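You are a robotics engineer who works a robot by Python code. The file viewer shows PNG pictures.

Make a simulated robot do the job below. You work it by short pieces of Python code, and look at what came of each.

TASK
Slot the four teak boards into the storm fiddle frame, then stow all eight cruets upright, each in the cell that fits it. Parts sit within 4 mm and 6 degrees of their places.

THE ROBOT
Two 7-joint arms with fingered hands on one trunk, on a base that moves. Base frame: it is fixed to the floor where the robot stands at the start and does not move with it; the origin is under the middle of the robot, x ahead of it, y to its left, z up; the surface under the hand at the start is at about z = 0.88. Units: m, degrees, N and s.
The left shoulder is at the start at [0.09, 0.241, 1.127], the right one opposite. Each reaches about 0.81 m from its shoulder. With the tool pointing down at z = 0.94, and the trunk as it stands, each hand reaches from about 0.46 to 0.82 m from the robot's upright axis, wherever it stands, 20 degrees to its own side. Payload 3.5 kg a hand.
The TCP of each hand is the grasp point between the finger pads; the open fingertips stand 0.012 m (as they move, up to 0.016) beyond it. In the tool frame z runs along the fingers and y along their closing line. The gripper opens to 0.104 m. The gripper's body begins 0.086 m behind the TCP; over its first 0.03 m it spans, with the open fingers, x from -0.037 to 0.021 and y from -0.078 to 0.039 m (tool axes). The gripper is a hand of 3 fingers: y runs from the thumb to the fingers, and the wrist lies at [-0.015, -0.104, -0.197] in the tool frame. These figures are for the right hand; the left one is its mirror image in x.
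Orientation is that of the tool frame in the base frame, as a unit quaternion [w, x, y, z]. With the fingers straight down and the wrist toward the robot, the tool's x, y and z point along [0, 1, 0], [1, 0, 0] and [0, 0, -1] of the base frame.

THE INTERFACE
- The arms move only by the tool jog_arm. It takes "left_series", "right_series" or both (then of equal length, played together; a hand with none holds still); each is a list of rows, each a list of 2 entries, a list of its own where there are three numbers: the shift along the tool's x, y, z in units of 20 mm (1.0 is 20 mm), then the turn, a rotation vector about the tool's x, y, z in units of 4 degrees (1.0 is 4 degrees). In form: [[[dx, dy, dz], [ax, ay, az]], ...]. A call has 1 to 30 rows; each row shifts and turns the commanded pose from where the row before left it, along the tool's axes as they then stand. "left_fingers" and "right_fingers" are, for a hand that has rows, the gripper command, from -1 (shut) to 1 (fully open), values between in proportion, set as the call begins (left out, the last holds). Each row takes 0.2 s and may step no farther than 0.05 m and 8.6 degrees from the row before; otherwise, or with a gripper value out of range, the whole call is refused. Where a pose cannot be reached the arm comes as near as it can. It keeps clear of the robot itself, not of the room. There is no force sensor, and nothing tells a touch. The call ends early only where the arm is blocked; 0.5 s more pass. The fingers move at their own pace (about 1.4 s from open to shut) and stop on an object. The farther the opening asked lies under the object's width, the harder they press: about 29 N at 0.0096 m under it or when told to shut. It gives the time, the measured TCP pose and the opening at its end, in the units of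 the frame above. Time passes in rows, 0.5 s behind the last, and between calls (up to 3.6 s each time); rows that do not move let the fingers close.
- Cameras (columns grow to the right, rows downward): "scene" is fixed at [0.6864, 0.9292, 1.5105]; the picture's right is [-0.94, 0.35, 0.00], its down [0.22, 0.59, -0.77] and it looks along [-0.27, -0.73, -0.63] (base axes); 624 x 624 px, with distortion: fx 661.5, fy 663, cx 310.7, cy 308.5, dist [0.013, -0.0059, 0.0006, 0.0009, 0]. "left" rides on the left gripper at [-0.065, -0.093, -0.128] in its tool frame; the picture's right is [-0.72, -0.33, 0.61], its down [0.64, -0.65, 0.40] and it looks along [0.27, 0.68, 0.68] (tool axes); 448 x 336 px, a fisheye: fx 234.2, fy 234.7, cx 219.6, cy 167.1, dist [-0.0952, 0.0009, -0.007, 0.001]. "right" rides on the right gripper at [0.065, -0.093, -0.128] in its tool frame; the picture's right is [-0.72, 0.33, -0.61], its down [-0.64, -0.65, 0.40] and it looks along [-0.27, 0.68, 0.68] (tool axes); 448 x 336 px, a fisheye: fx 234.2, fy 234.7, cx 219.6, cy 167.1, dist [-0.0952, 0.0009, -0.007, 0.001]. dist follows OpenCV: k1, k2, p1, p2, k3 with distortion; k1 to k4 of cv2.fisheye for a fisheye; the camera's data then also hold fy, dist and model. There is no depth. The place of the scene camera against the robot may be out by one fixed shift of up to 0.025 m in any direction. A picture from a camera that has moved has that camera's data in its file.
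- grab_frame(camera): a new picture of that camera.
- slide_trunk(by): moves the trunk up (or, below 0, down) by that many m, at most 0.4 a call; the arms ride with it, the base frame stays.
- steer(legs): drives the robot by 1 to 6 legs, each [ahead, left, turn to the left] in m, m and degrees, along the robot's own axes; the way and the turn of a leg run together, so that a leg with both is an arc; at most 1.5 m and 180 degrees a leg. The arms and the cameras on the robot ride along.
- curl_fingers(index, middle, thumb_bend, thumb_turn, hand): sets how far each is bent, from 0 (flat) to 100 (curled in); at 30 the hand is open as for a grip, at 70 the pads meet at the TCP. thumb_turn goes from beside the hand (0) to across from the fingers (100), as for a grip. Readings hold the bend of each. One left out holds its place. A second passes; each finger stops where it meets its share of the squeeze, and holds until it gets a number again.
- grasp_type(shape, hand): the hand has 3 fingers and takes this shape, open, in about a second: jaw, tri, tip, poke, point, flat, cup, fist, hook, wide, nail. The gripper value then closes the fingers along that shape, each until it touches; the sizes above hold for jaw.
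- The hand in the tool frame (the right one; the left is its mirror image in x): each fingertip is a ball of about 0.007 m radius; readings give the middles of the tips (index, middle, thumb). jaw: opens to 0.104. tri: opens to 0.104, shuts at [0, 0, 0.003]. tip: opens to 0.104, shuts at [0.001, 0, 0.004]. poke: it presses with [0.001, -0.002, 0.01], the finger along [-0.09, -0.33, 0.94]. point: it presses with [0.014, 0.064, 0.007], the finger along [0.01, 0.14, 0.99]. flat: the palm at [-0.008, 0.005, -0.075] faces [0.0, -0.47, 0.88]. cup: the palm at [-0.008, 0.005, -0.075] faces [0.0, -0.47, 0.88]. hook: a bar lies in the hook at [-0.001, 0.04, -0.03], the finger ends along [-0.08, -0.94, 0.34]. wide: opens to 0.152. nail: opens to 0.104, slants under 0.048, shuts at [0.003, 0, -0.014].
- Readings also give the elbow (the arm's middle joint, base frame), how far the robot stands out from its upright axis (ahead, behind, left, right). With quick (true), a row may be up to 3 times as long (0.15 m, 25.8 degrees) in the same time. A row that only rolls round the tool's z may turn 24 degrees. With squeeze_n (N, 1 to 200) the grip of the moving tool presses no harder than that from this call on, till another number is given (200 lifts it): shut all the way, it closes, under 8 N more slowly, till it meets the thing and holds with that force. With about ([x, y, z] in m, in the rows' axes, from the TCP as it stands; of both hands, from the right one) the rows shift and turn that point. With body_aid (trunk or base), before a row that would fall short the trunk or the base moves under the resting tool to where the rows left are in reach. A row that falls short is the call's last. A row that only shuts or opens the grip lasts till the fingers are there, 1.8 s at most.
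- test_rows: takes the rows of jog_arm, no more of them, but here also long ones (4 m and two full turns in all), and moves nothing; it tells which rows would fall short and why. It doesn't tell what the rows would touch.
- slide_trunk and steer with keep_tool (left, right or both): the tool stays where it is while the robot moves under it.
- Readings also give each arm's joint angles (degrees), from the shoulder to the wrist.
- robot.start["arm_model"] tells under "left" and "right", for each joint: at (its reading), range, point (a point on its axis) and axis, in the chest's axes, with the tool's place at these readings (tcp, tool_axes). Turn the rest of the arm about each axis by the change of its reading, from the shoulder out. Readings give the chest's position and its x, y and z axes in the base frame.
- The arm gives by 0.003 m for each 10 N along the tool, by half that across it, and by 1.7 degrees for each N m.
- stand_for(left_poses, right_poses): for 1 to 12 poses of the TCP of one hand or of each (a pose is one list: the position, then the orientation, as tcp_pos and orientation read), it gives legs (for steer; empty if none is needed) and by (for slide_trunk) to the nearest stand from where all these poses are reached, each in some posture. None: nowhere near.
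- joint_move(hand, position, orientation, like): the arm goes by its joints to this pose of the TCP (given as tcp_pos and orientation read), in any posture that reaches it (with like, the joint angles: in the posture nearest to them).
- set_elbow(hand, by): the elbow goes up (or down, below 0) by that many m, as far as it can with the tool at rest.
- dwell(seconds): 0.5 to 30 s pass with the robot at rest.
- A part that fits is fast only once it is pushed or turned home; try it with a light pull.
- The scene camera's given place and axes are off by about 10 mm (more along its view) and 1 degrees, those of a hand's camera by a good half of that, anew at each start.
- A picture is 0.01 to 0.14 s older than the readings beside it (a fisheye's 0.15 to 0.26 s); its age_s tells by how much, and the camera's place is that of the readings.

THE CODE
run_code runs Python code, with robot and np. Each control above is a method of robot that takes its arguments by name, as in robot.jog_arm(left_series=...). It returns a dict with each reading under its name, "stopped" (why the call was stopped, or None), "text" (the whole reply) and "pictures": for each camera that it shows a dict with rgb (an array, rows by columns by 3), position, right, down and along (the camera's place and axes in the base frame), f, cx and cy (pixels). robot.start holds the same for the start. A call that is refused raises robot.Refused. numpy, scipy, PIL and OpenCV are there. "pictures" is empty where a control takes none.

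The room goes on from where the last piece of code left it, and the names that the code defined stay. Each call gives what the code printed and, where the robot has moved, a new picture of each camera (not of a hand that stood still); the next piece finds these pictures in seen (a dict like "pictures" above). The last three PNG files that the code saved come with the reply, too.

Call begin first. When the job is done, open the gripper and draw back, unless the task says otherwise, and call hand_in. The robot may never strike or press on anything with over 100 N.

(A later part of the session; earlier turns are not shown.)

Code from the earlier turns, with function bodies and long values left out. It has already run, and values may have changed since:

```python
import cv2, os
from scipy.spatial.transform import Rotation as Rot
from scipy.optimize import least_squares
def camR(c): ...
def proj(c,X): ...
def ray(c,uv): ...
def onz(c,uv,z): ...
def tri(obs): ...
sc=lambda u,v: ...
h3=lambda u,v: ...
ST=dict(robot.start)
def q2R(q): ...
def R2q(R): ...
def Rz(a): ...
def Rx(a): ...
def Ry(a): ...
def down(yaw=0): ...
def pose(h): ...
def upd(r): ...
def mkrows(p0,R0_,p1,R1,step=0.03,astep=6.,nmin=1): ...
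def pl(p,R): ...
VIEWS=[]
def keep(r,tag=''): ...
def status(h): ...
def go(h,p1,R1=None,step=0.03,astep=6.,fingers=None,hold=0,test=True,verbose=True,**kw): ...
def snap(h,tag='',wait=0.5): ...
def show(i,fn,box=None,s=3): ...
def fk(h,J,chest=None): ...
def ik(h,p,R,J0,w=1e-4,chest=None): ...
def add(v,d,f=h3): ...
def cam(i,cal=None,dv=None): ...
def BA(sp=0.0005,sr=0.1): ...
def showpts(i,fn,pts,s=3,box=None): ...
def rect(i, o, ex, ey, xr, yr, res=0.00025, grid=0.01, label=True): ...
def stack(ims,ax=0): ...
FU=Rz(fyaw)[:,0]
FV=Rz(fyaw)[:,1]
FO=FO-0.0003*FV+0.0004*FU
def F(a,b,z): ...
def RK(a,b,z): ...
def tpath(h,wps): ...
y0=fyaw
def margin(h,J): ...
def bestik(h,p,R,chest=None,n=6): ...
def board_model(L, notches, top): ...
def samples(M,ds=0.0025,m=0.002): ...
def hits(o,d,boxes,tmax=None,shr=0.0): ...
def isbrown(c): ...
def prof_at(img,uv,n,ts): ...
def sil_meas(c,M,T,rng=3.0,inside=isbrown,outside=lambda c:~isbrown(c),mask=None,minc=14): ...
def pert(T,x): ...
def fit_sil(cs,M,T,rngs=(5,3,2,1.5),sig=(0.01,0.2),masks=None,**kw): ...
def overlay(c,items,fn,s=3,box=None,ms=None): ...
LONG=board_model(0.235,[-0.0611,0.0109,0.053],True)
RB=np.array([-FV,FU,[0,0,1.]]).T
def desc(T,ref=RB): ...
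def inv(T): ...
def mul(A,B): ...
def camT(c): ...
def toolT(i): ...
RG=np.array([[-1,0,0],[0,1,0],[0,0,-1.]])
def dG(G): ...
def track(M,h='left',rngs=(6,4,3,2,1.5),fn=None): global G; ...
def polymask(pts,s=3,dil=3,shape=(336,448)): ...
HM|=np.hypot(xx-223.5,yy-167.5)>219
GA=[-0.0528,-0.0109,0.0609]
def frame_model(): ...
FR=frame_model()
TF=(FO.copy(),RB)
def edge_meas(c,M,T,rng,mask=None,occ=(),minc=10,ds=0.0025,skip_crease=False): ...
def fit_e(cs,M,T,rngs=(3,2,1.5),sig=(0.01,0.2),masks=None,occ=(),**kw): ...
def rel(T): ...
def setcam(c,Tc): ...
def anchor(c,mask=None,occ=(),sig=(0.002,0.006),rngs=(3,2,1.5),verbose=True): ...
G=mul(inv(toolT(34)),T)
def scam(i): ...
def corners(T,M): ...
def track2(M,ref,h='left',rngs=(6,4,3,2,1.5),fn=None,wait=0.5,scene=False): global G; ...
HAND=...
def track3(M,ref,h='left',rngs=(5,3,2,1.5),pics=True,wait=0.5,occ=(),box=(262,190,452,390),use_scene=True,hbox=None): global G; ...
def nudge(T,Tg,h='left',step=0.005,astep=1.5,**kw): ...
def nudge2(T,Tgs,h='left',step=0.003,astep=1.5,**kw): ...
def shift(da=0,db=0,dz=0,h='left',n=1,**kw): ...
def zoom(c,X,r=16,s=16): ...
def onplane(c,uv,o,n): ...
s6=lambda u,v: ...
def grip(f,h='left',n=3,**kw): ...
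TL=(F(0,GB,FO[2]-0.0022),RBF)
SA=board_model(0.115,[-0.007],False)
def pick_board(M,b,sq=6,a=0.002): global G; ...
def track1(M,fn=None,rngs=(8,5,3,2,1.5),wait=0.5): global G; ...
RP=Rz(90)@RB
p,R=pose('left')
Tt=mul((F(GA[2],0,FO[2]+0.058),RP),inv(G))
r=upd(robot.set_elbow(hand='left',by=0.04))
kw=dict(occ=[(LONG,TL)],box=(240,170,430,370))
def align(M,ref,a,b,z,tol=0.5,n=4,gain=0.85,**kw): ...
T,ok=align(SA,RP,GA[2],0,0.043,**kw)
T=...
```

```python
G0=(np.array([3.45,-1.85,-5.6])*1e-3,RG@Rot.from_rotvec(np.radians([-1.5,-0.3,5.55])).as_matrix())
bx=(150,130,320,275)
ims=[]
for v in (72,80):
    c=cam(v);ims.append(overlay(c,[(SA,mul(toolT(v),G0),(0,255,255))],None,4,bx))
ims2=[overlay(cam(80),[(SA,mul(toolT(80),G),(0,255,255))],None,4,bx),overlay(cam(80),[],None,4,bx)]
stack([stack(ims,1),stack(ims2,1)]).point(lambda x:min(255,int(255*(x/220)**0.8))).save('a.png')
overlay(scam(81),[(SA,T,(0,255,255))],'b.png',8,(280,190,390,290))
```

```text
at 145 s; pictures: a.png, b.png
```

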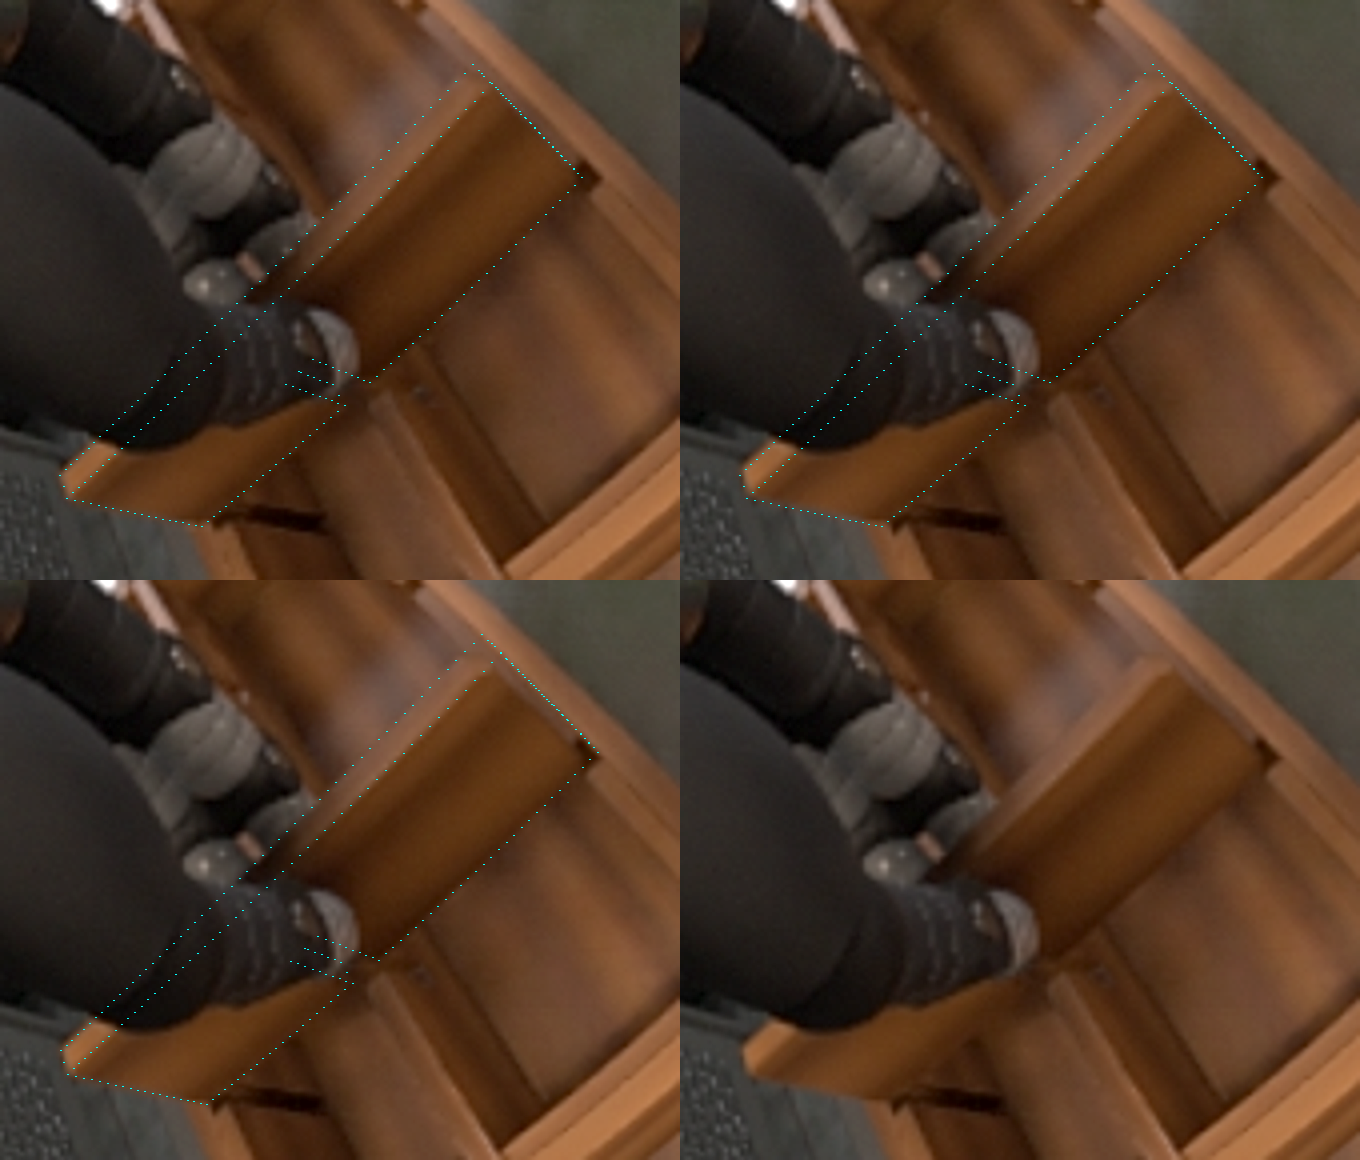

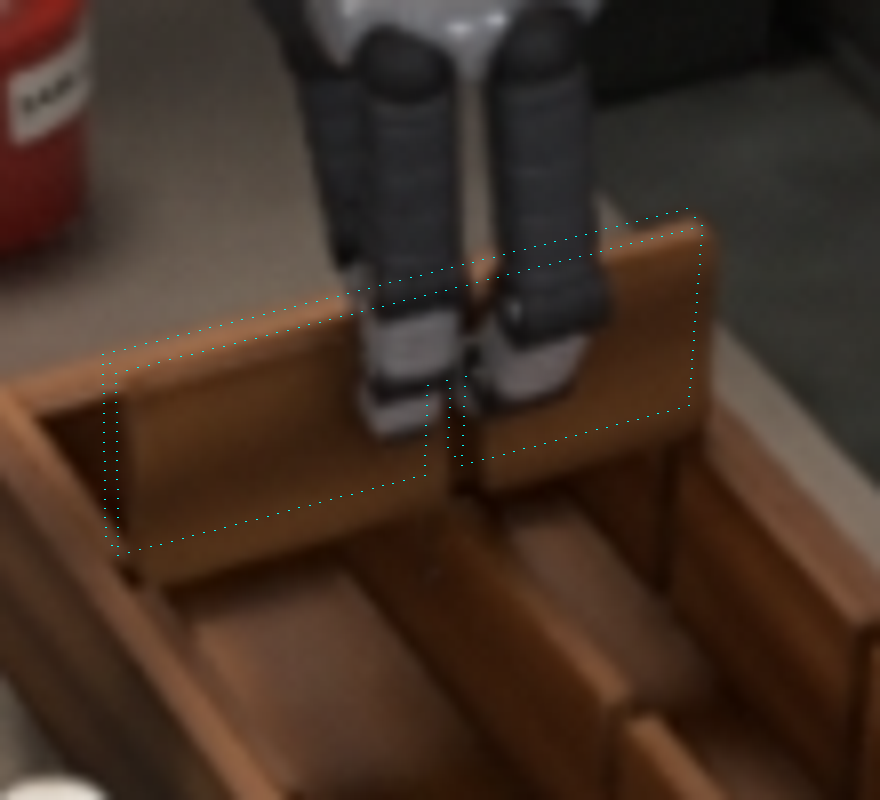

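```python
from scipy.spatial import cKDTree
def clutter_mask(c,items,base,M,T,r=3.5):
    m=np.zeros(c['rgb'].shape[:2],np.uint8)
    for M2,T2 in items:
        Pn,D=samples(M2,0.001,0);X=T2[0]+Pn@T2[1].T
        o=T[1].T@(c['position']-T[0]);ok=~hits(o,(X-c['position'])@T[1],M['boxes'],1.0,0.0005)
        o2=T2[1].T@(c['position']-T2[0]);ok&=~hits(o2,Pn-o2,M2['boxes'],0.999,0.0001)
        for u,v in proj(c,X[ok]): cv2.circle(m,(int(round(u)),int(round(v))),int(r),1,-1)
    return (m>0)|base if base is not None else m>0
def track3(M,ref,h='left',rngs=(2.5,2,1.5,1.2),pics=True,wait=0.5,occ=(),box=(262,190,452,390),hbox=(130,110,360,300),sg=(0.0007,0.03),i=None):
    global G
    if i is None:
        i=snap(h,wait=wait)
        cs=dict(robot.grab_frame(camera='scene')['pictures']['scene']);cs['name']='scene';VIEWS.append(cs)
    Tt=toolT(i);c=cam(i);cs=scam(i+1);occ=list(occ)
    T=mul(Tt,G)
    c2,m=anchor(c,HM,[(M,T)]+occ,sig=(0.0004,0.001),verbose=False)
    dT=mul(camT(c2),inv(camT(c)));T=mul(dT,T);Tt=mul(dT,Tt);T0=T
    for rg in rngs:
        k1=clutter_mask(c2,[(FR,TF)]+occ,HM,M,T,3);k2=clutter_mask(cs,[(FR,TF)]+occ,None,M,T,2)
        m1=edge_meas(c2,M,T,rg,k1,[(FR,TF)]+occ,minc=7);m2=edge_meas(cs,M,T,rg,k2,[(FR,TF),(HAND,Tt)]+occ,minc=7)
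        def f(x):
            p,R=pert(T,x);return np.concatenate([np.sum((proj(cc,p+mm[0]@R.T)-mm[1])*mm[2],1)/0.3 for cc,mm in((c2,m1),(cs,m2)) if mm]+[(p-T0[0])/sg[0]]*4+[Rot.from_matrix(R@T0[1].T).as_rotvec()/sg[1]])
        s=least_squares(f,np.zeros(6),loss='cauchy',x_scale=[1e-3]*3+[1e-2]*3);T=pert(T,s.x)
    G=mul(inv(Tt),T);n1=len(m1[0]);n2=len(m2[0]) if m2 else 0
    print(i,dG(G),n1,n2,(np.median(np.abs(s.fun[:n1]))*.3).round(2),(np.median(np.abs(s.fun[n1:n1+n2]))*.3).round(2),ST[h+'_fingertips'])
    print('    top',rel(T).round(1),'rot',np.degrees(Rot.from_matrix(RB.T@T[1]@ref.T@RB).as_rotvec()).round(2),'corners',*corners(T,M))
    if pics:
        br=lambda im:im.point(lambda x:min(255,int(255*(x/220)**0.8)))
        br(overlay(c2,[(M,T,(0,255,255))],None,5,hbox)).save('a.png');br(overlay(cs,[(M,T,(0,255,255))],None,6,box)).save('b.png')
    return T
for v in (68,70,72,76,78,80):
    G=G0;T=track3(SA,RP,i=v,pics=(v==80),**kw)
```

```text
68 in hand p=[ 3.3 -1.9 -5.7] rot=[-1.72 -0.17  5.53] 92 57 0.13 0.26 [[-0.0063, 0.0066, 0.0041], [0.0105, 0.0051, 0.0033], [-0.0003, -0.0106, 0.0033]]
    top [58.2 -2.6 54.9] rot [ 0.15 -1.58  0.4 ] corners [59.7 54.8 14.8] [ 58.9 -60.2  15.1]
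70 in hand p=[ 3.3 -1.9 -5.7] rot=[-1.89 -0.28  5.51] 95 59 0.14 0.34 [[-0.0063, 0.0066, 0.0041], [0.0105, 0.0051, 0.0033], [-0.0003, -0.0106, 0.0033]]
    top [58.3 -2.6 55. ] rot [ 0.29 -1.77  0.37] corners [59.9 54.7 14.7] [ 59.1 -60.3  15.3]
72 in hand p=[ 3.4 -2.  -5.7] rot=[-1.5  -0.34  5.57] 83 46 0.17 0.21 [[-0.0063, 0.0066, 0.0041], [0.0105, 0.0051, 0.0033], [-0.0003, -0.0106, 0.0033]]
    top [60.8  1.6 43.3] rot [-0.28  0.2   0.48] corners [61.1 59.3  3.6] [ 60.2 -55.7   3.1]
76 in hand p=[ 3.2 -1.9 -5.8] rot=[-1.91 -0.23  5.57] 78 43 0.13 0.32 [[-0.0063, 0.0066, 0.0041], [0.0105, 0.0051, 0.0033], [-0.0003, -0.0106, 0.0033]]
    top [60.7 -0.9 43.4] rot [ 0.08 -0.4  -0.04] corners [60.9 56.5  3.3] [ 61.  -58.5   3.4]
78 in hand p=[ 2.2 -2.1 -6.1] rot=[-1.83  0.26  5.96] 68 46 0.18 0.52 [[-0.0063, 0.0066, 0.0041], [0.0105, 0.0051, 0.0033], [-0.0003, -0.0106, 0.0033]]
    top [61.4 -0.6 43.6] rot [-0.44 -0.31  0.36] corners [62.  57.2  4. ] [ 61.3 -57.8   3.1]
80 in hand p=[ 3.6 -1.6 -5.7] rot=[-3.57 -1.38  4.33] 78 52 0.18 0.39 [[-0.0063, 0.0066, 0.0041], [0.0105, 0.0051, 0.0033], [-0.0003, -0.0106, 0.0033]]
    top [59.3  1.3 42. ] rot [ 0.26 -2.31 -0.85] corners [60.1 58.7  1.7] [ 61.8 -56.3   2.3]
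at 145 s; pictures: a.png, b.png
```

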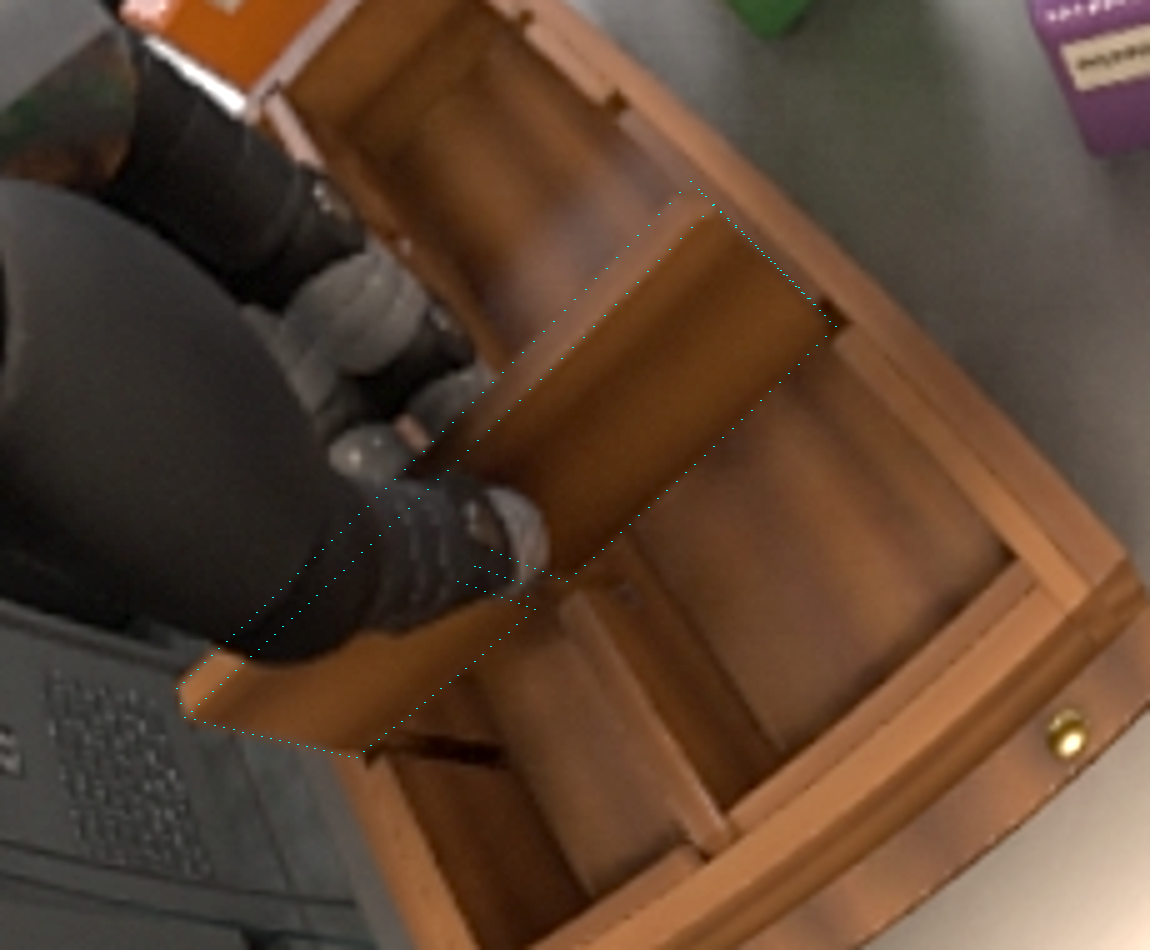

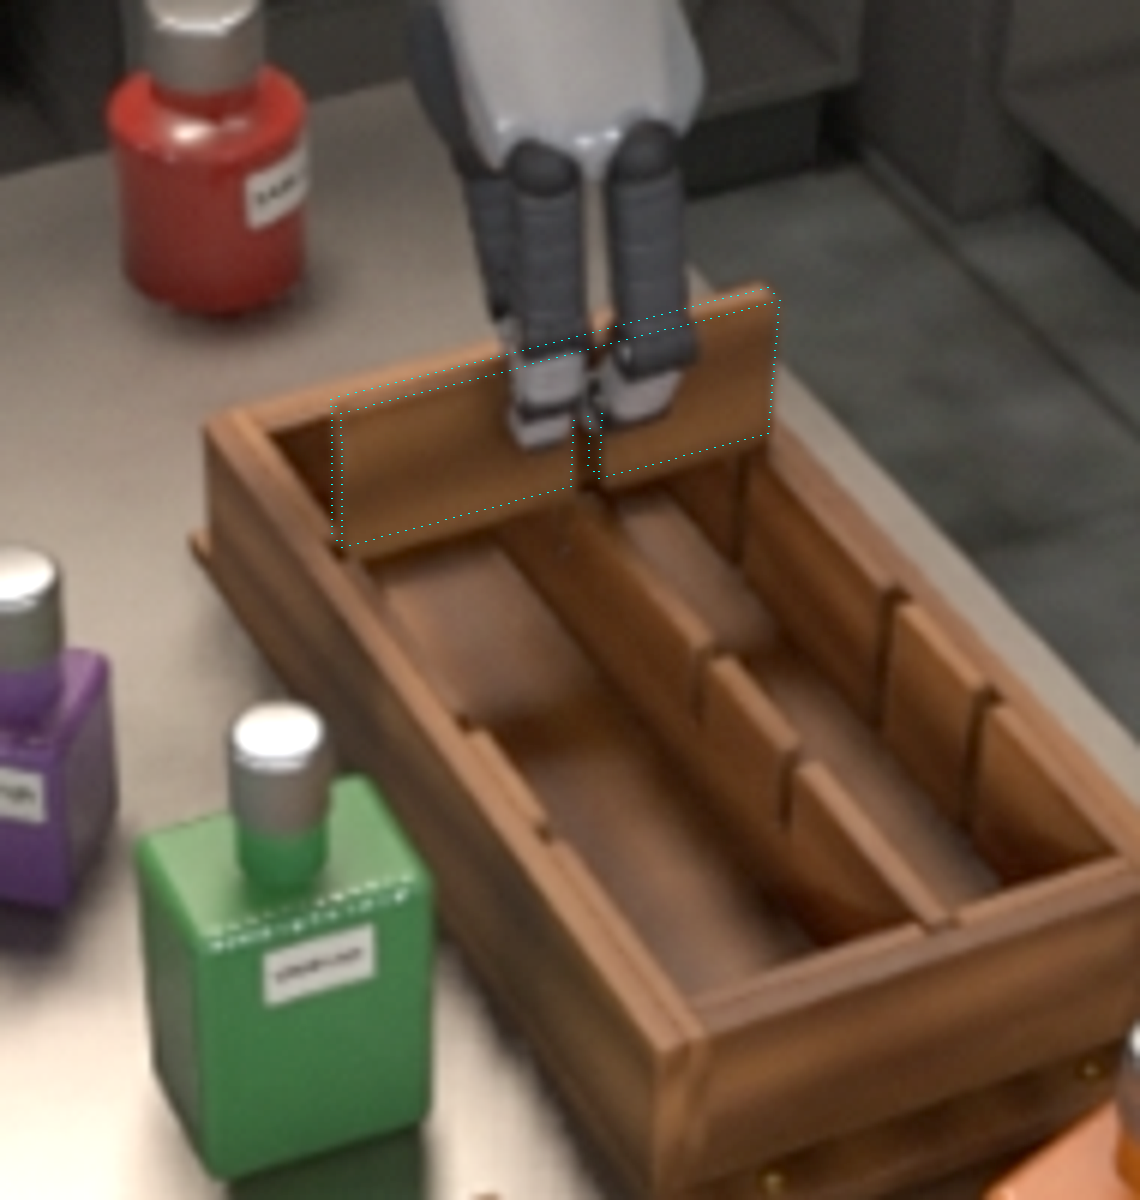

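```python
T=track3(SA,RP,i=80,pics=False,**kw)
T,ok=align(SA,RP,GA[2],0,0.0435,tol=0.55,n=4,gain=0.75,**kw)
if ok:
    shift(0,0,-8,n=4)
T=track3(SA,RP,**kw)
```

```text
80 in hand p=[ 3.6 -1.6 -5.7] rot=[-3.6  -1.42  4.3 ] 78 51 0.18 0.38 [[-0.0063, 0.0066, 0.0041], [0.0105, 0.0051, 0.0033], [-0.0003, -0.0106, 0.0033]]
    top [59.3  1.4 41.9] rot [ 0.29 -2.33 -0.88] corners [60.1 58.7  1.7] [ 61.8 -56.3   2.3]
82 in hand p=[ 3.7 -1.6 -5.6] rot=[-3.5  -1.27  4.39] 82 49 0.18 0.19 [[-0.0063, 0.0066, 0.0041], [0.0105, 0.0051, 0.0033], [-0.0003, -0.0106, 0.0033]]
    top [59.4  1.4 41.9] rot [ 0.19 -2.22 -0.81] corners [60.1 58.8  1.7] [ 61.7 -56.2   2.1]
84 in hand p=[ 2.8 -1.6 -6.1] rot=[-4.42 -0.47  4.48] 87 45 0.12 0.46 [[-0.0063, 0.0066, 0.0041], [0.0105, 0.0051, 0.0033], [-0.0003, -0.0106, 0.0033]]
    top [60.6 -1.6 42.5] rot [-0.6  -1.34 -0.19] corners [61.3 56.4  3.1] [ 61.7 -58.6   1.9]
86 in hand p=[ 3.7 -1.5 -5.7] rot=[-4.15 -1.23  4.56] 90 49 0.13 0.31 [[-0.0063, 0.0066, 0.0041], [0.0105, 0.0051, 0.0033], [-0.0003, -0.0106, 0.0033]]
    top [60.9  1.  43.1] rot [ 0.2  -0.01  0.31] corners [61.2 58.3  2.9] [ 60.6 -56.7   3.3]
88 in hand p=[ 3.7 -1.5 -5.8] rot=[-4.56 -1.02  4.5 ] 77 47 0.17 0.32 [[-0.0063, 0.0066, 0.0041], [0.0105, 0.0051, 0.0033], [0.0004, -0.0107, 0.0031]]
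    top [59.9  0.4 43.3] rot [ 0.05 -0.43 -0.26] corners [59.9 57.8  3.3] [ 60.4 -57.2   3.4]
90 in hand p=[ 3.8 -1.6 -5.9] rot=[-4.51 -1.21  4.46] 87 47 0.16 0.29 [[-0.0063, 0.0066, 0.0041], [0.0105, 0.0051, 0.0033], [0.0004, -0.0107, 0.0031]]
    top [60.   0.4 43.3] rot [ 0.15 -0.38 -0.29] corners [60.  57.8  3.2] [ 60.6 -57.2   3.5]
at 149 s; pictures: scene, a.png, b.png
```

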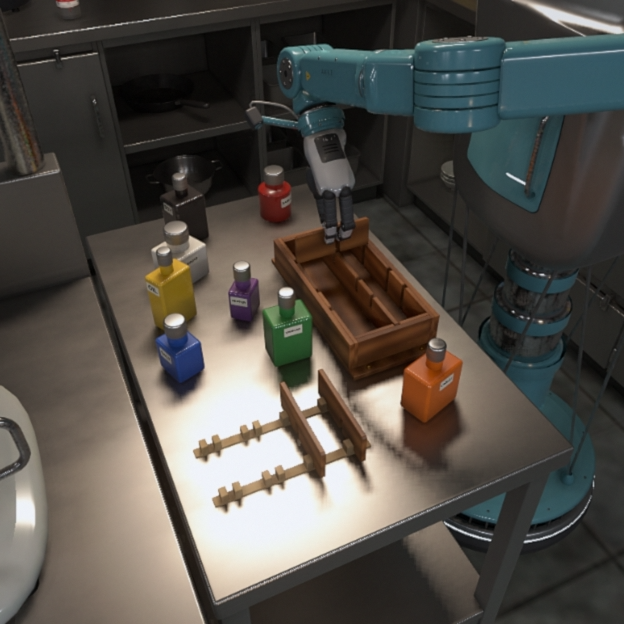

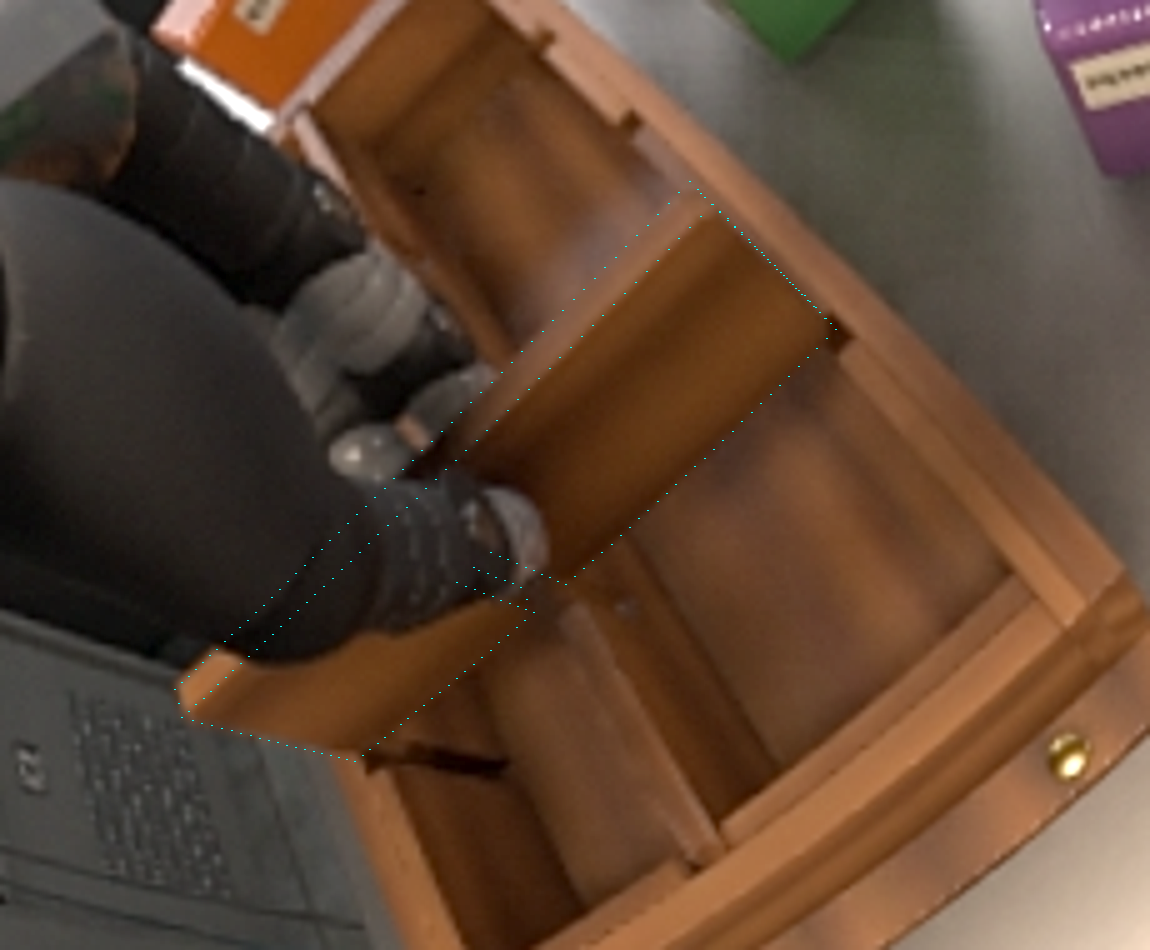

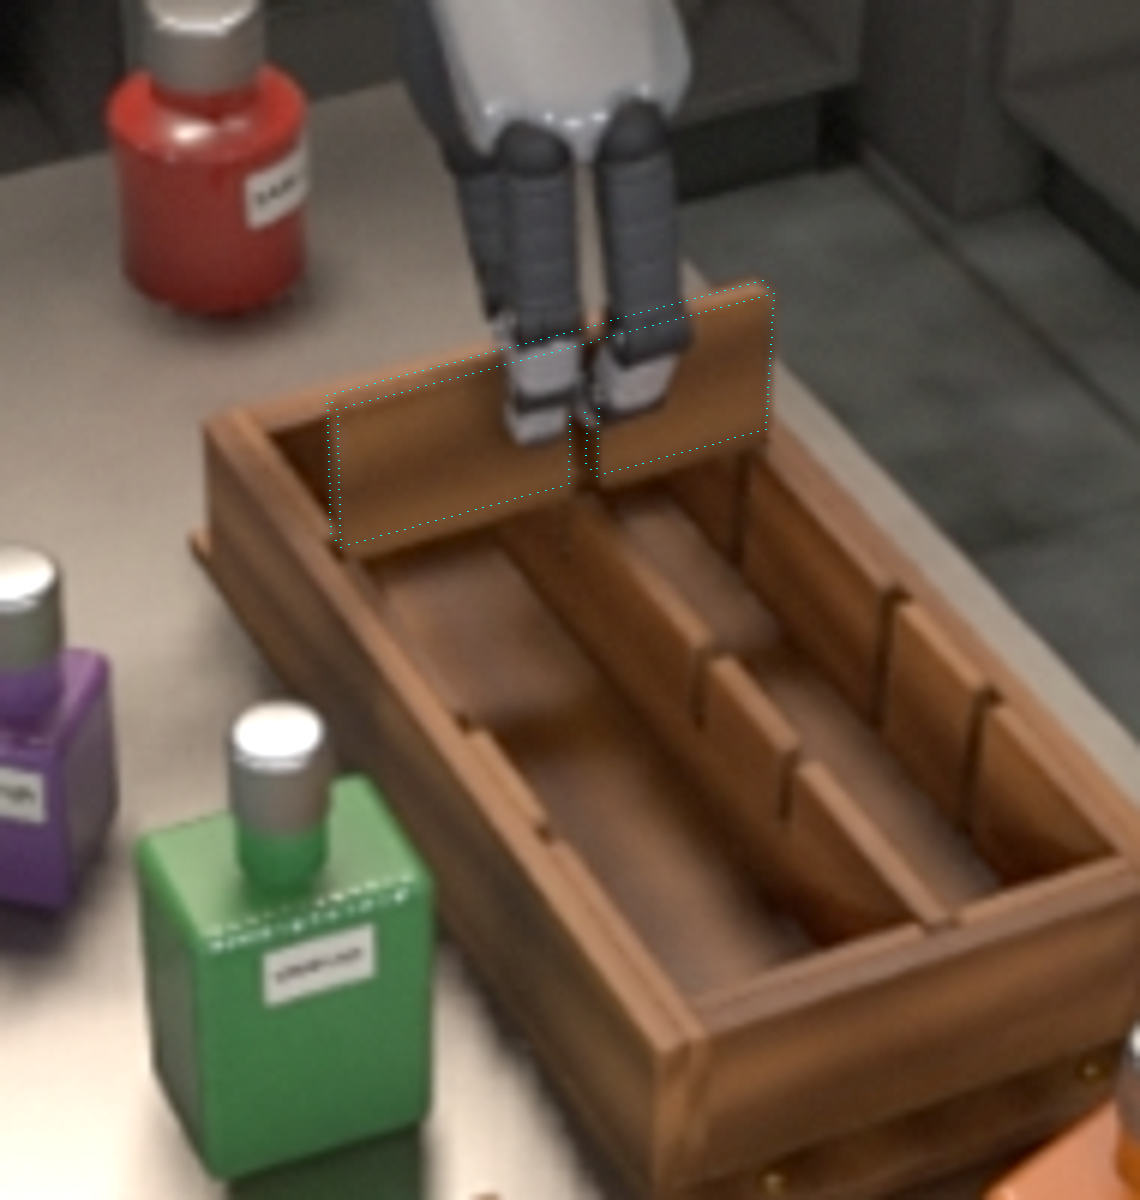

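```python
def shifts(L,h='left',**kw):
    p,R=pose(h);rows=[]
    for da,db,dz,n in L:
        d=R.T@(-FV*da-FU*db+np.array([0,0,dz]))*1e-3;rows+=[[(d/0.02/n).tolist(),[0,0,0]]]*n
    r=upd(robot.jog_arm(**{h+'_series':rows},**kw))
    if r['stopped']: print('STOPPED',r['stopped'])
shifts([(0.6,-0.3,-0.5,2),(0,0,-7,4)])
T=track3(SA,RP,rngs=(4,3,2,1.5,1.2),sg=(0.0015,0.05),**kw)
```

```text
92 in hand p=[ 2.5 -1.3 -5.9] rot=[-6.05 -1.25  4.95] 80 40 0.13 0.37 [[-0.0063, 0.0066, 0.0041], [0.0105, 0.0051, 0.0033], [0.0004, -0.0107, 0.0031]]
    top [61.2 -1.3 36.7] rot [ 0.22 -1.93  0.18] corners [62.7 56.  -3.5] [ 62.4 -59.   -3. ]
at 151 s; pictures: scene, left, a.png, b.png
```

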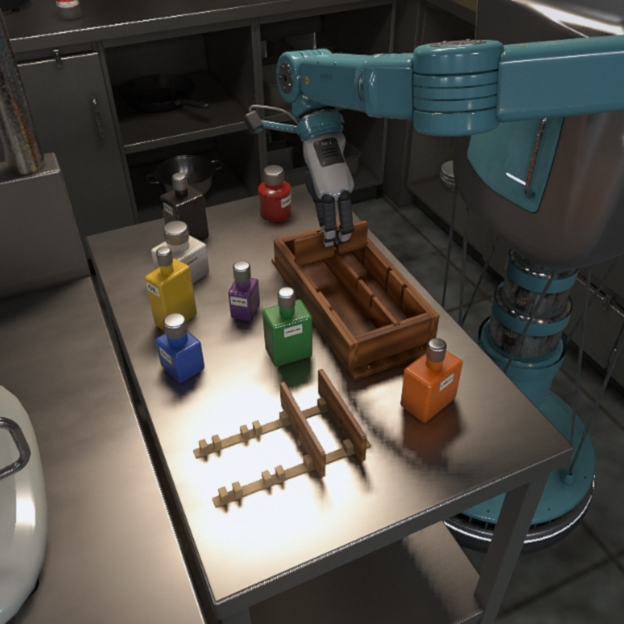

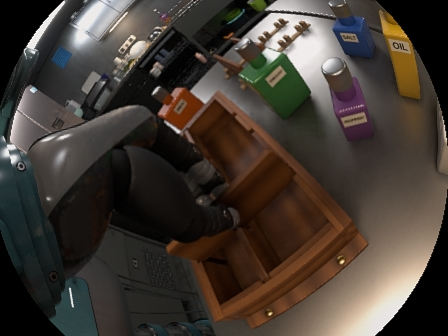

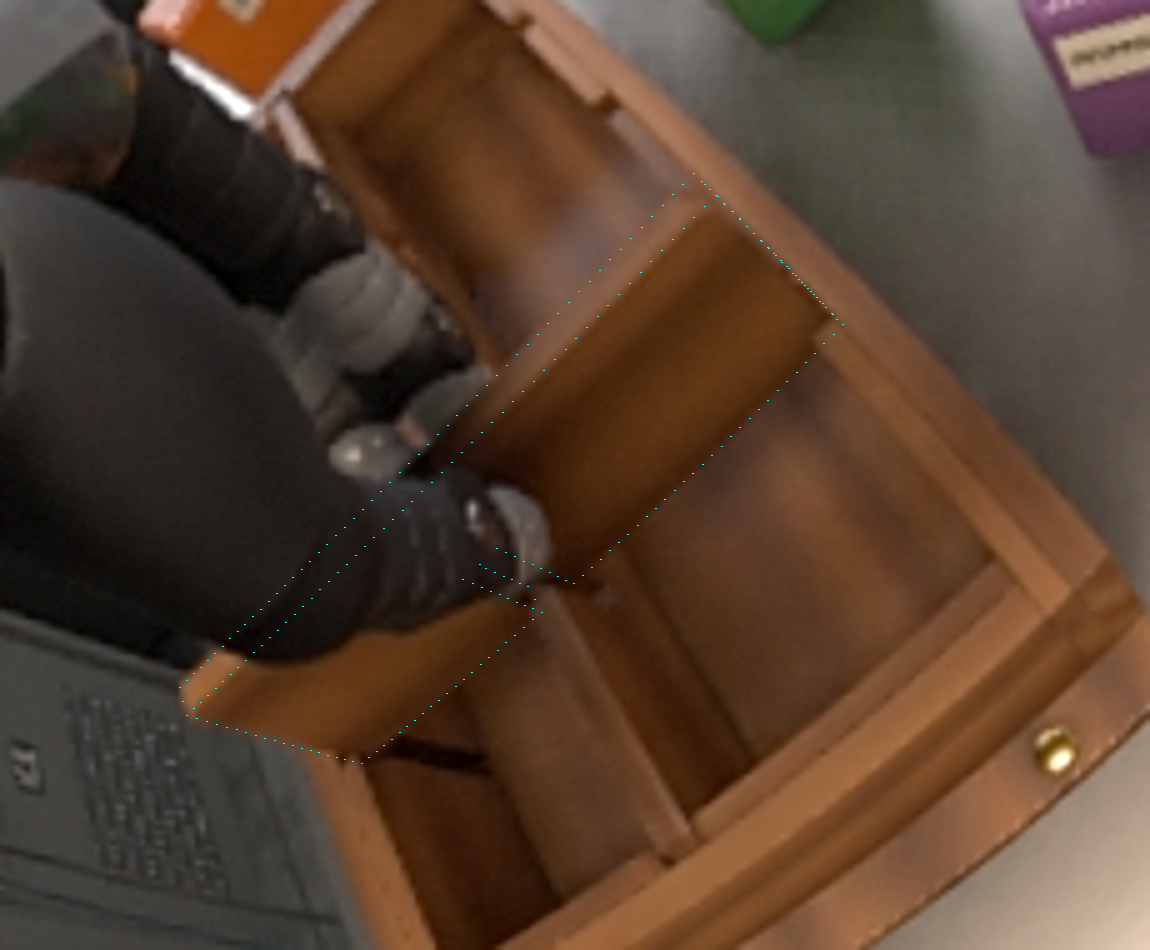

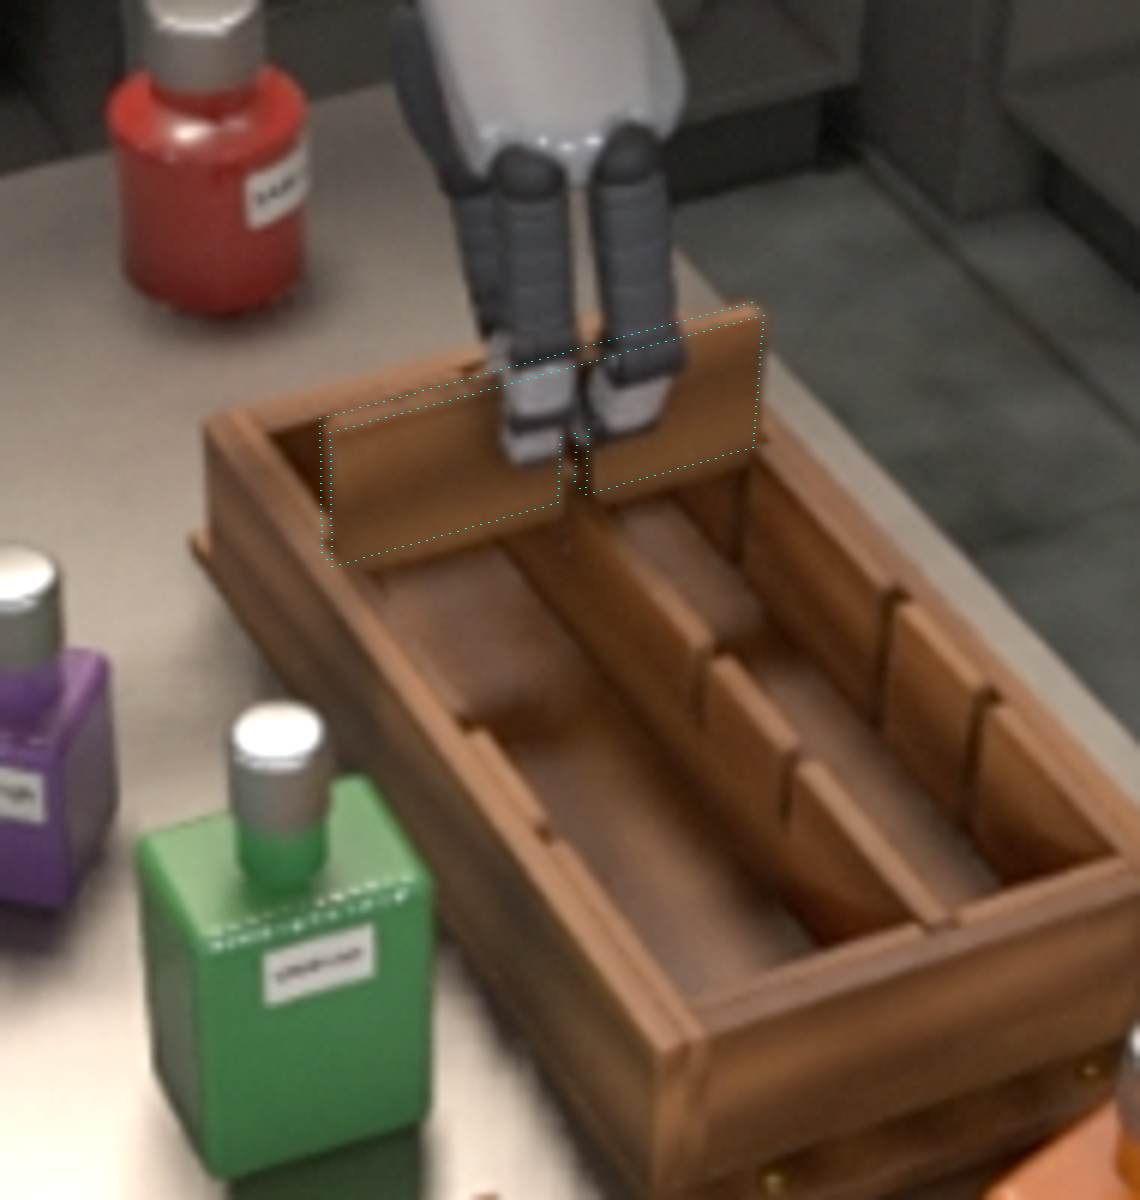

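```python
G1=(np.array([3.75,-1.55,-5.8])*1e-3,RG@Rot.from_rotvec(np.radians([-4.5,-1.1,4.5])).as_matrix())
G=G1;T=track3(SA,RP,i=92,rngs=(1.5,1.2),sg=(0.0003,0.02),pics=False,**kw)
shifts([(0,0.3,-12,6)])
G=G1;T=track3(SA,RP,rngs=(2,1.5,1.2),**kw)
```

```text
92 in hand p=[ 2.5 -1.4 -5.9] rot=[-6.01 -1.25  4.96] 80 41 0.16 0.31 [[-0.0063, 0.0066, 0.0041], [0.0105, 0.0051, 0.0033], [0.0004, -0.0107, 0.0031]]
    top [61.2 -1.3 36.7] rot [ 0.22 -1.89  0.19] corners [62.7 56.1 -3.5] [ 62.3 -58.9  -3. ]
94 in hand p=[ 3.8 -1.4 -5.9] rot=[-6.11 -1.59  4.7 ] 66 47 0.19 0.18 [[-0.0063, 0.0066, 0.0041], [0.0105, 0.0051, 0.0033], [0.0004, -0.0107, 0.0031]]
    top [61.2  1.  24.2] rot [ 0.6  -1.96 -0.08] corners [ 62.5  58.  -16.4] [ 62.6 -57.  -15.2]
at 153 s; pictures: scene, left, a.png, b.png
```

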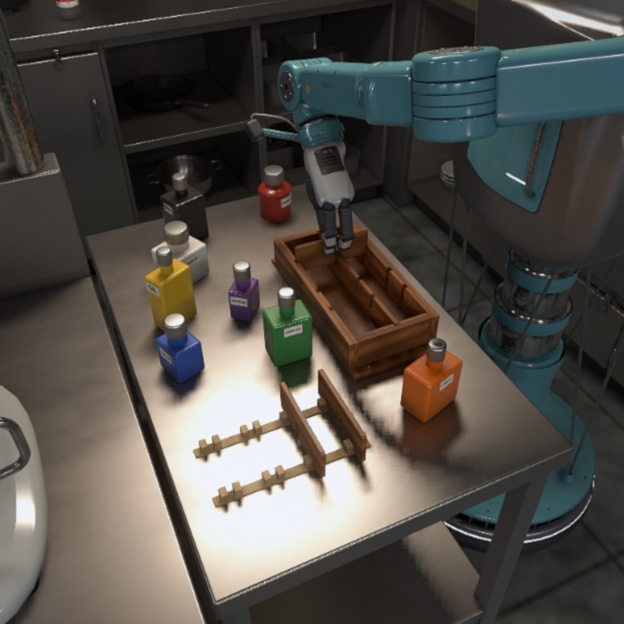

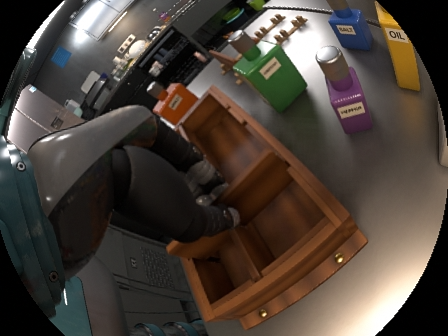

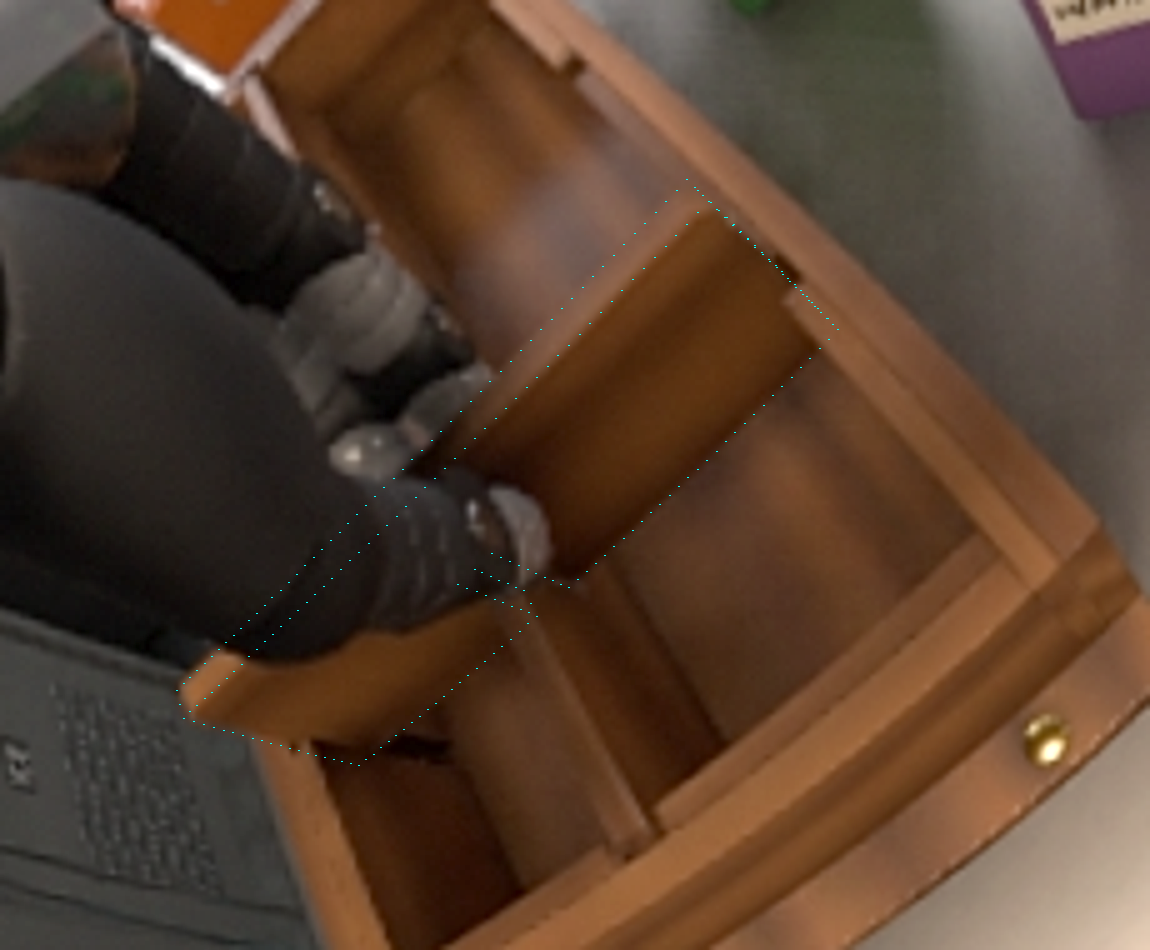

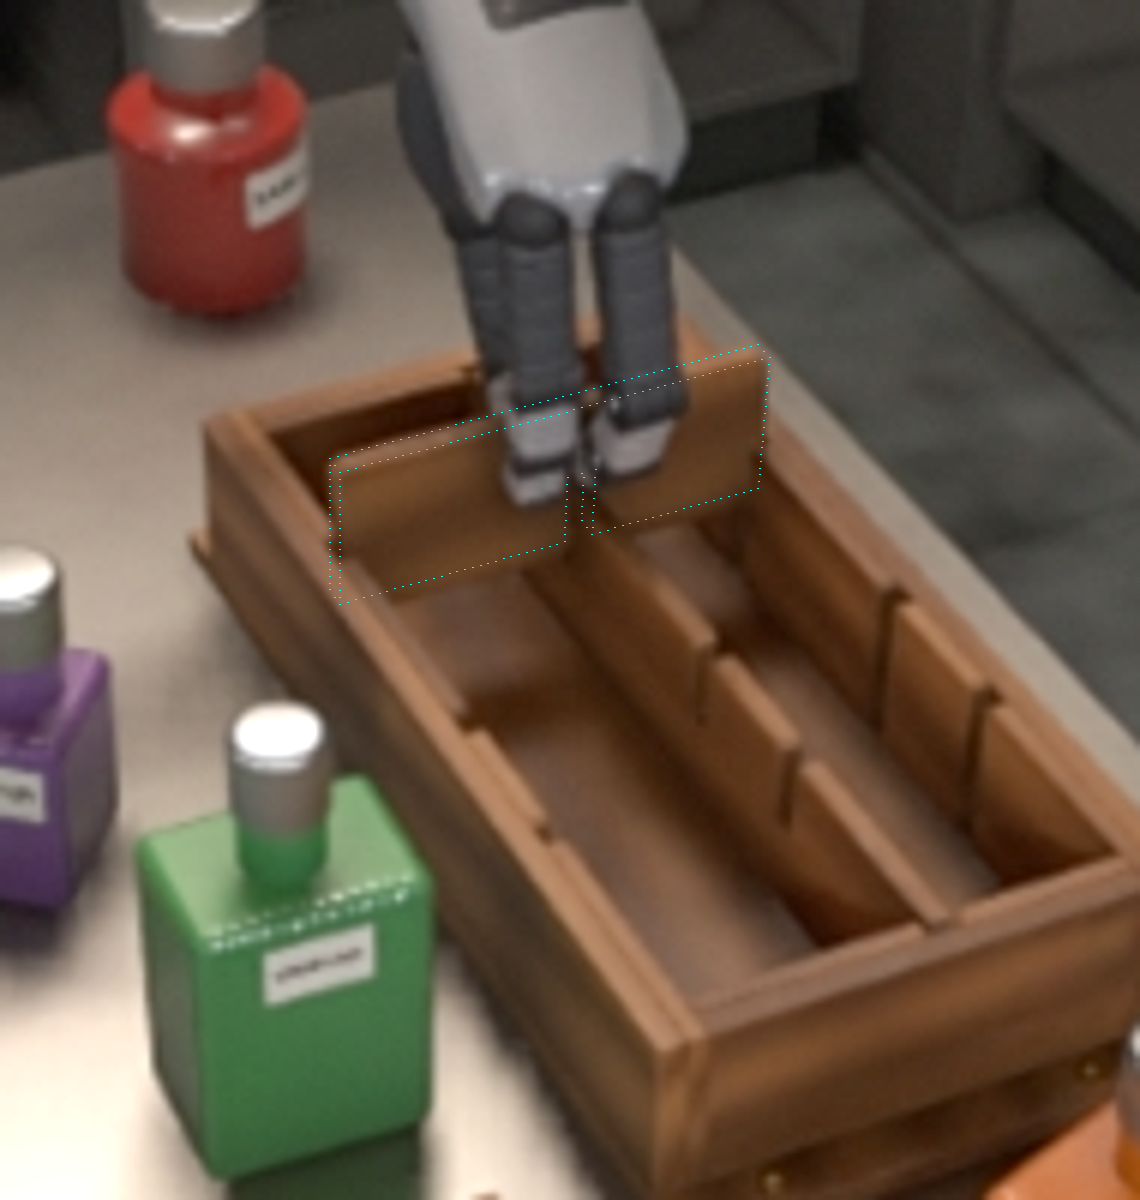

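```python
shifts([(0,-0.7,-2,2),(0,0,-6,3)])
T=track3(SA,RP,rngs=(2,1.5,1.2),pics=False,**kw)
grip(-0.6)
shifts([(0,0,20,3),(0,0,50,3)])
i=snap('left');show(i,'a.png');j=snap('scene');show(j,'b.png',(262,190,452,390),6)
```

```text
96 in hand p=[ 3.1 -1.4 -6.1] rot=[-6.47 -0.4   4.62] 61 40 0.1 0.17 [[-0.0063, 0.0066, 0.0041], [0.0111, 0.0056, 0.0033], [0.0004, -0.0107, 0.0031]]
    top [61.1 -1.7 19. ] rot [-0.64 -2.08 -0.07] corners [ 62.5  56.3 -20.3] [ 62.6 -58.7 -21.6]
0.0224 [[-0.0056, 0.0136, 0.0028], [0.0105, 0.0193, 0.0027], [-0.0011, -0.0113, 0.0008]] [67.0, 61.0, 63.0, 100.0]
at 160 s; pictures: scene, left, a.png, b.png
```

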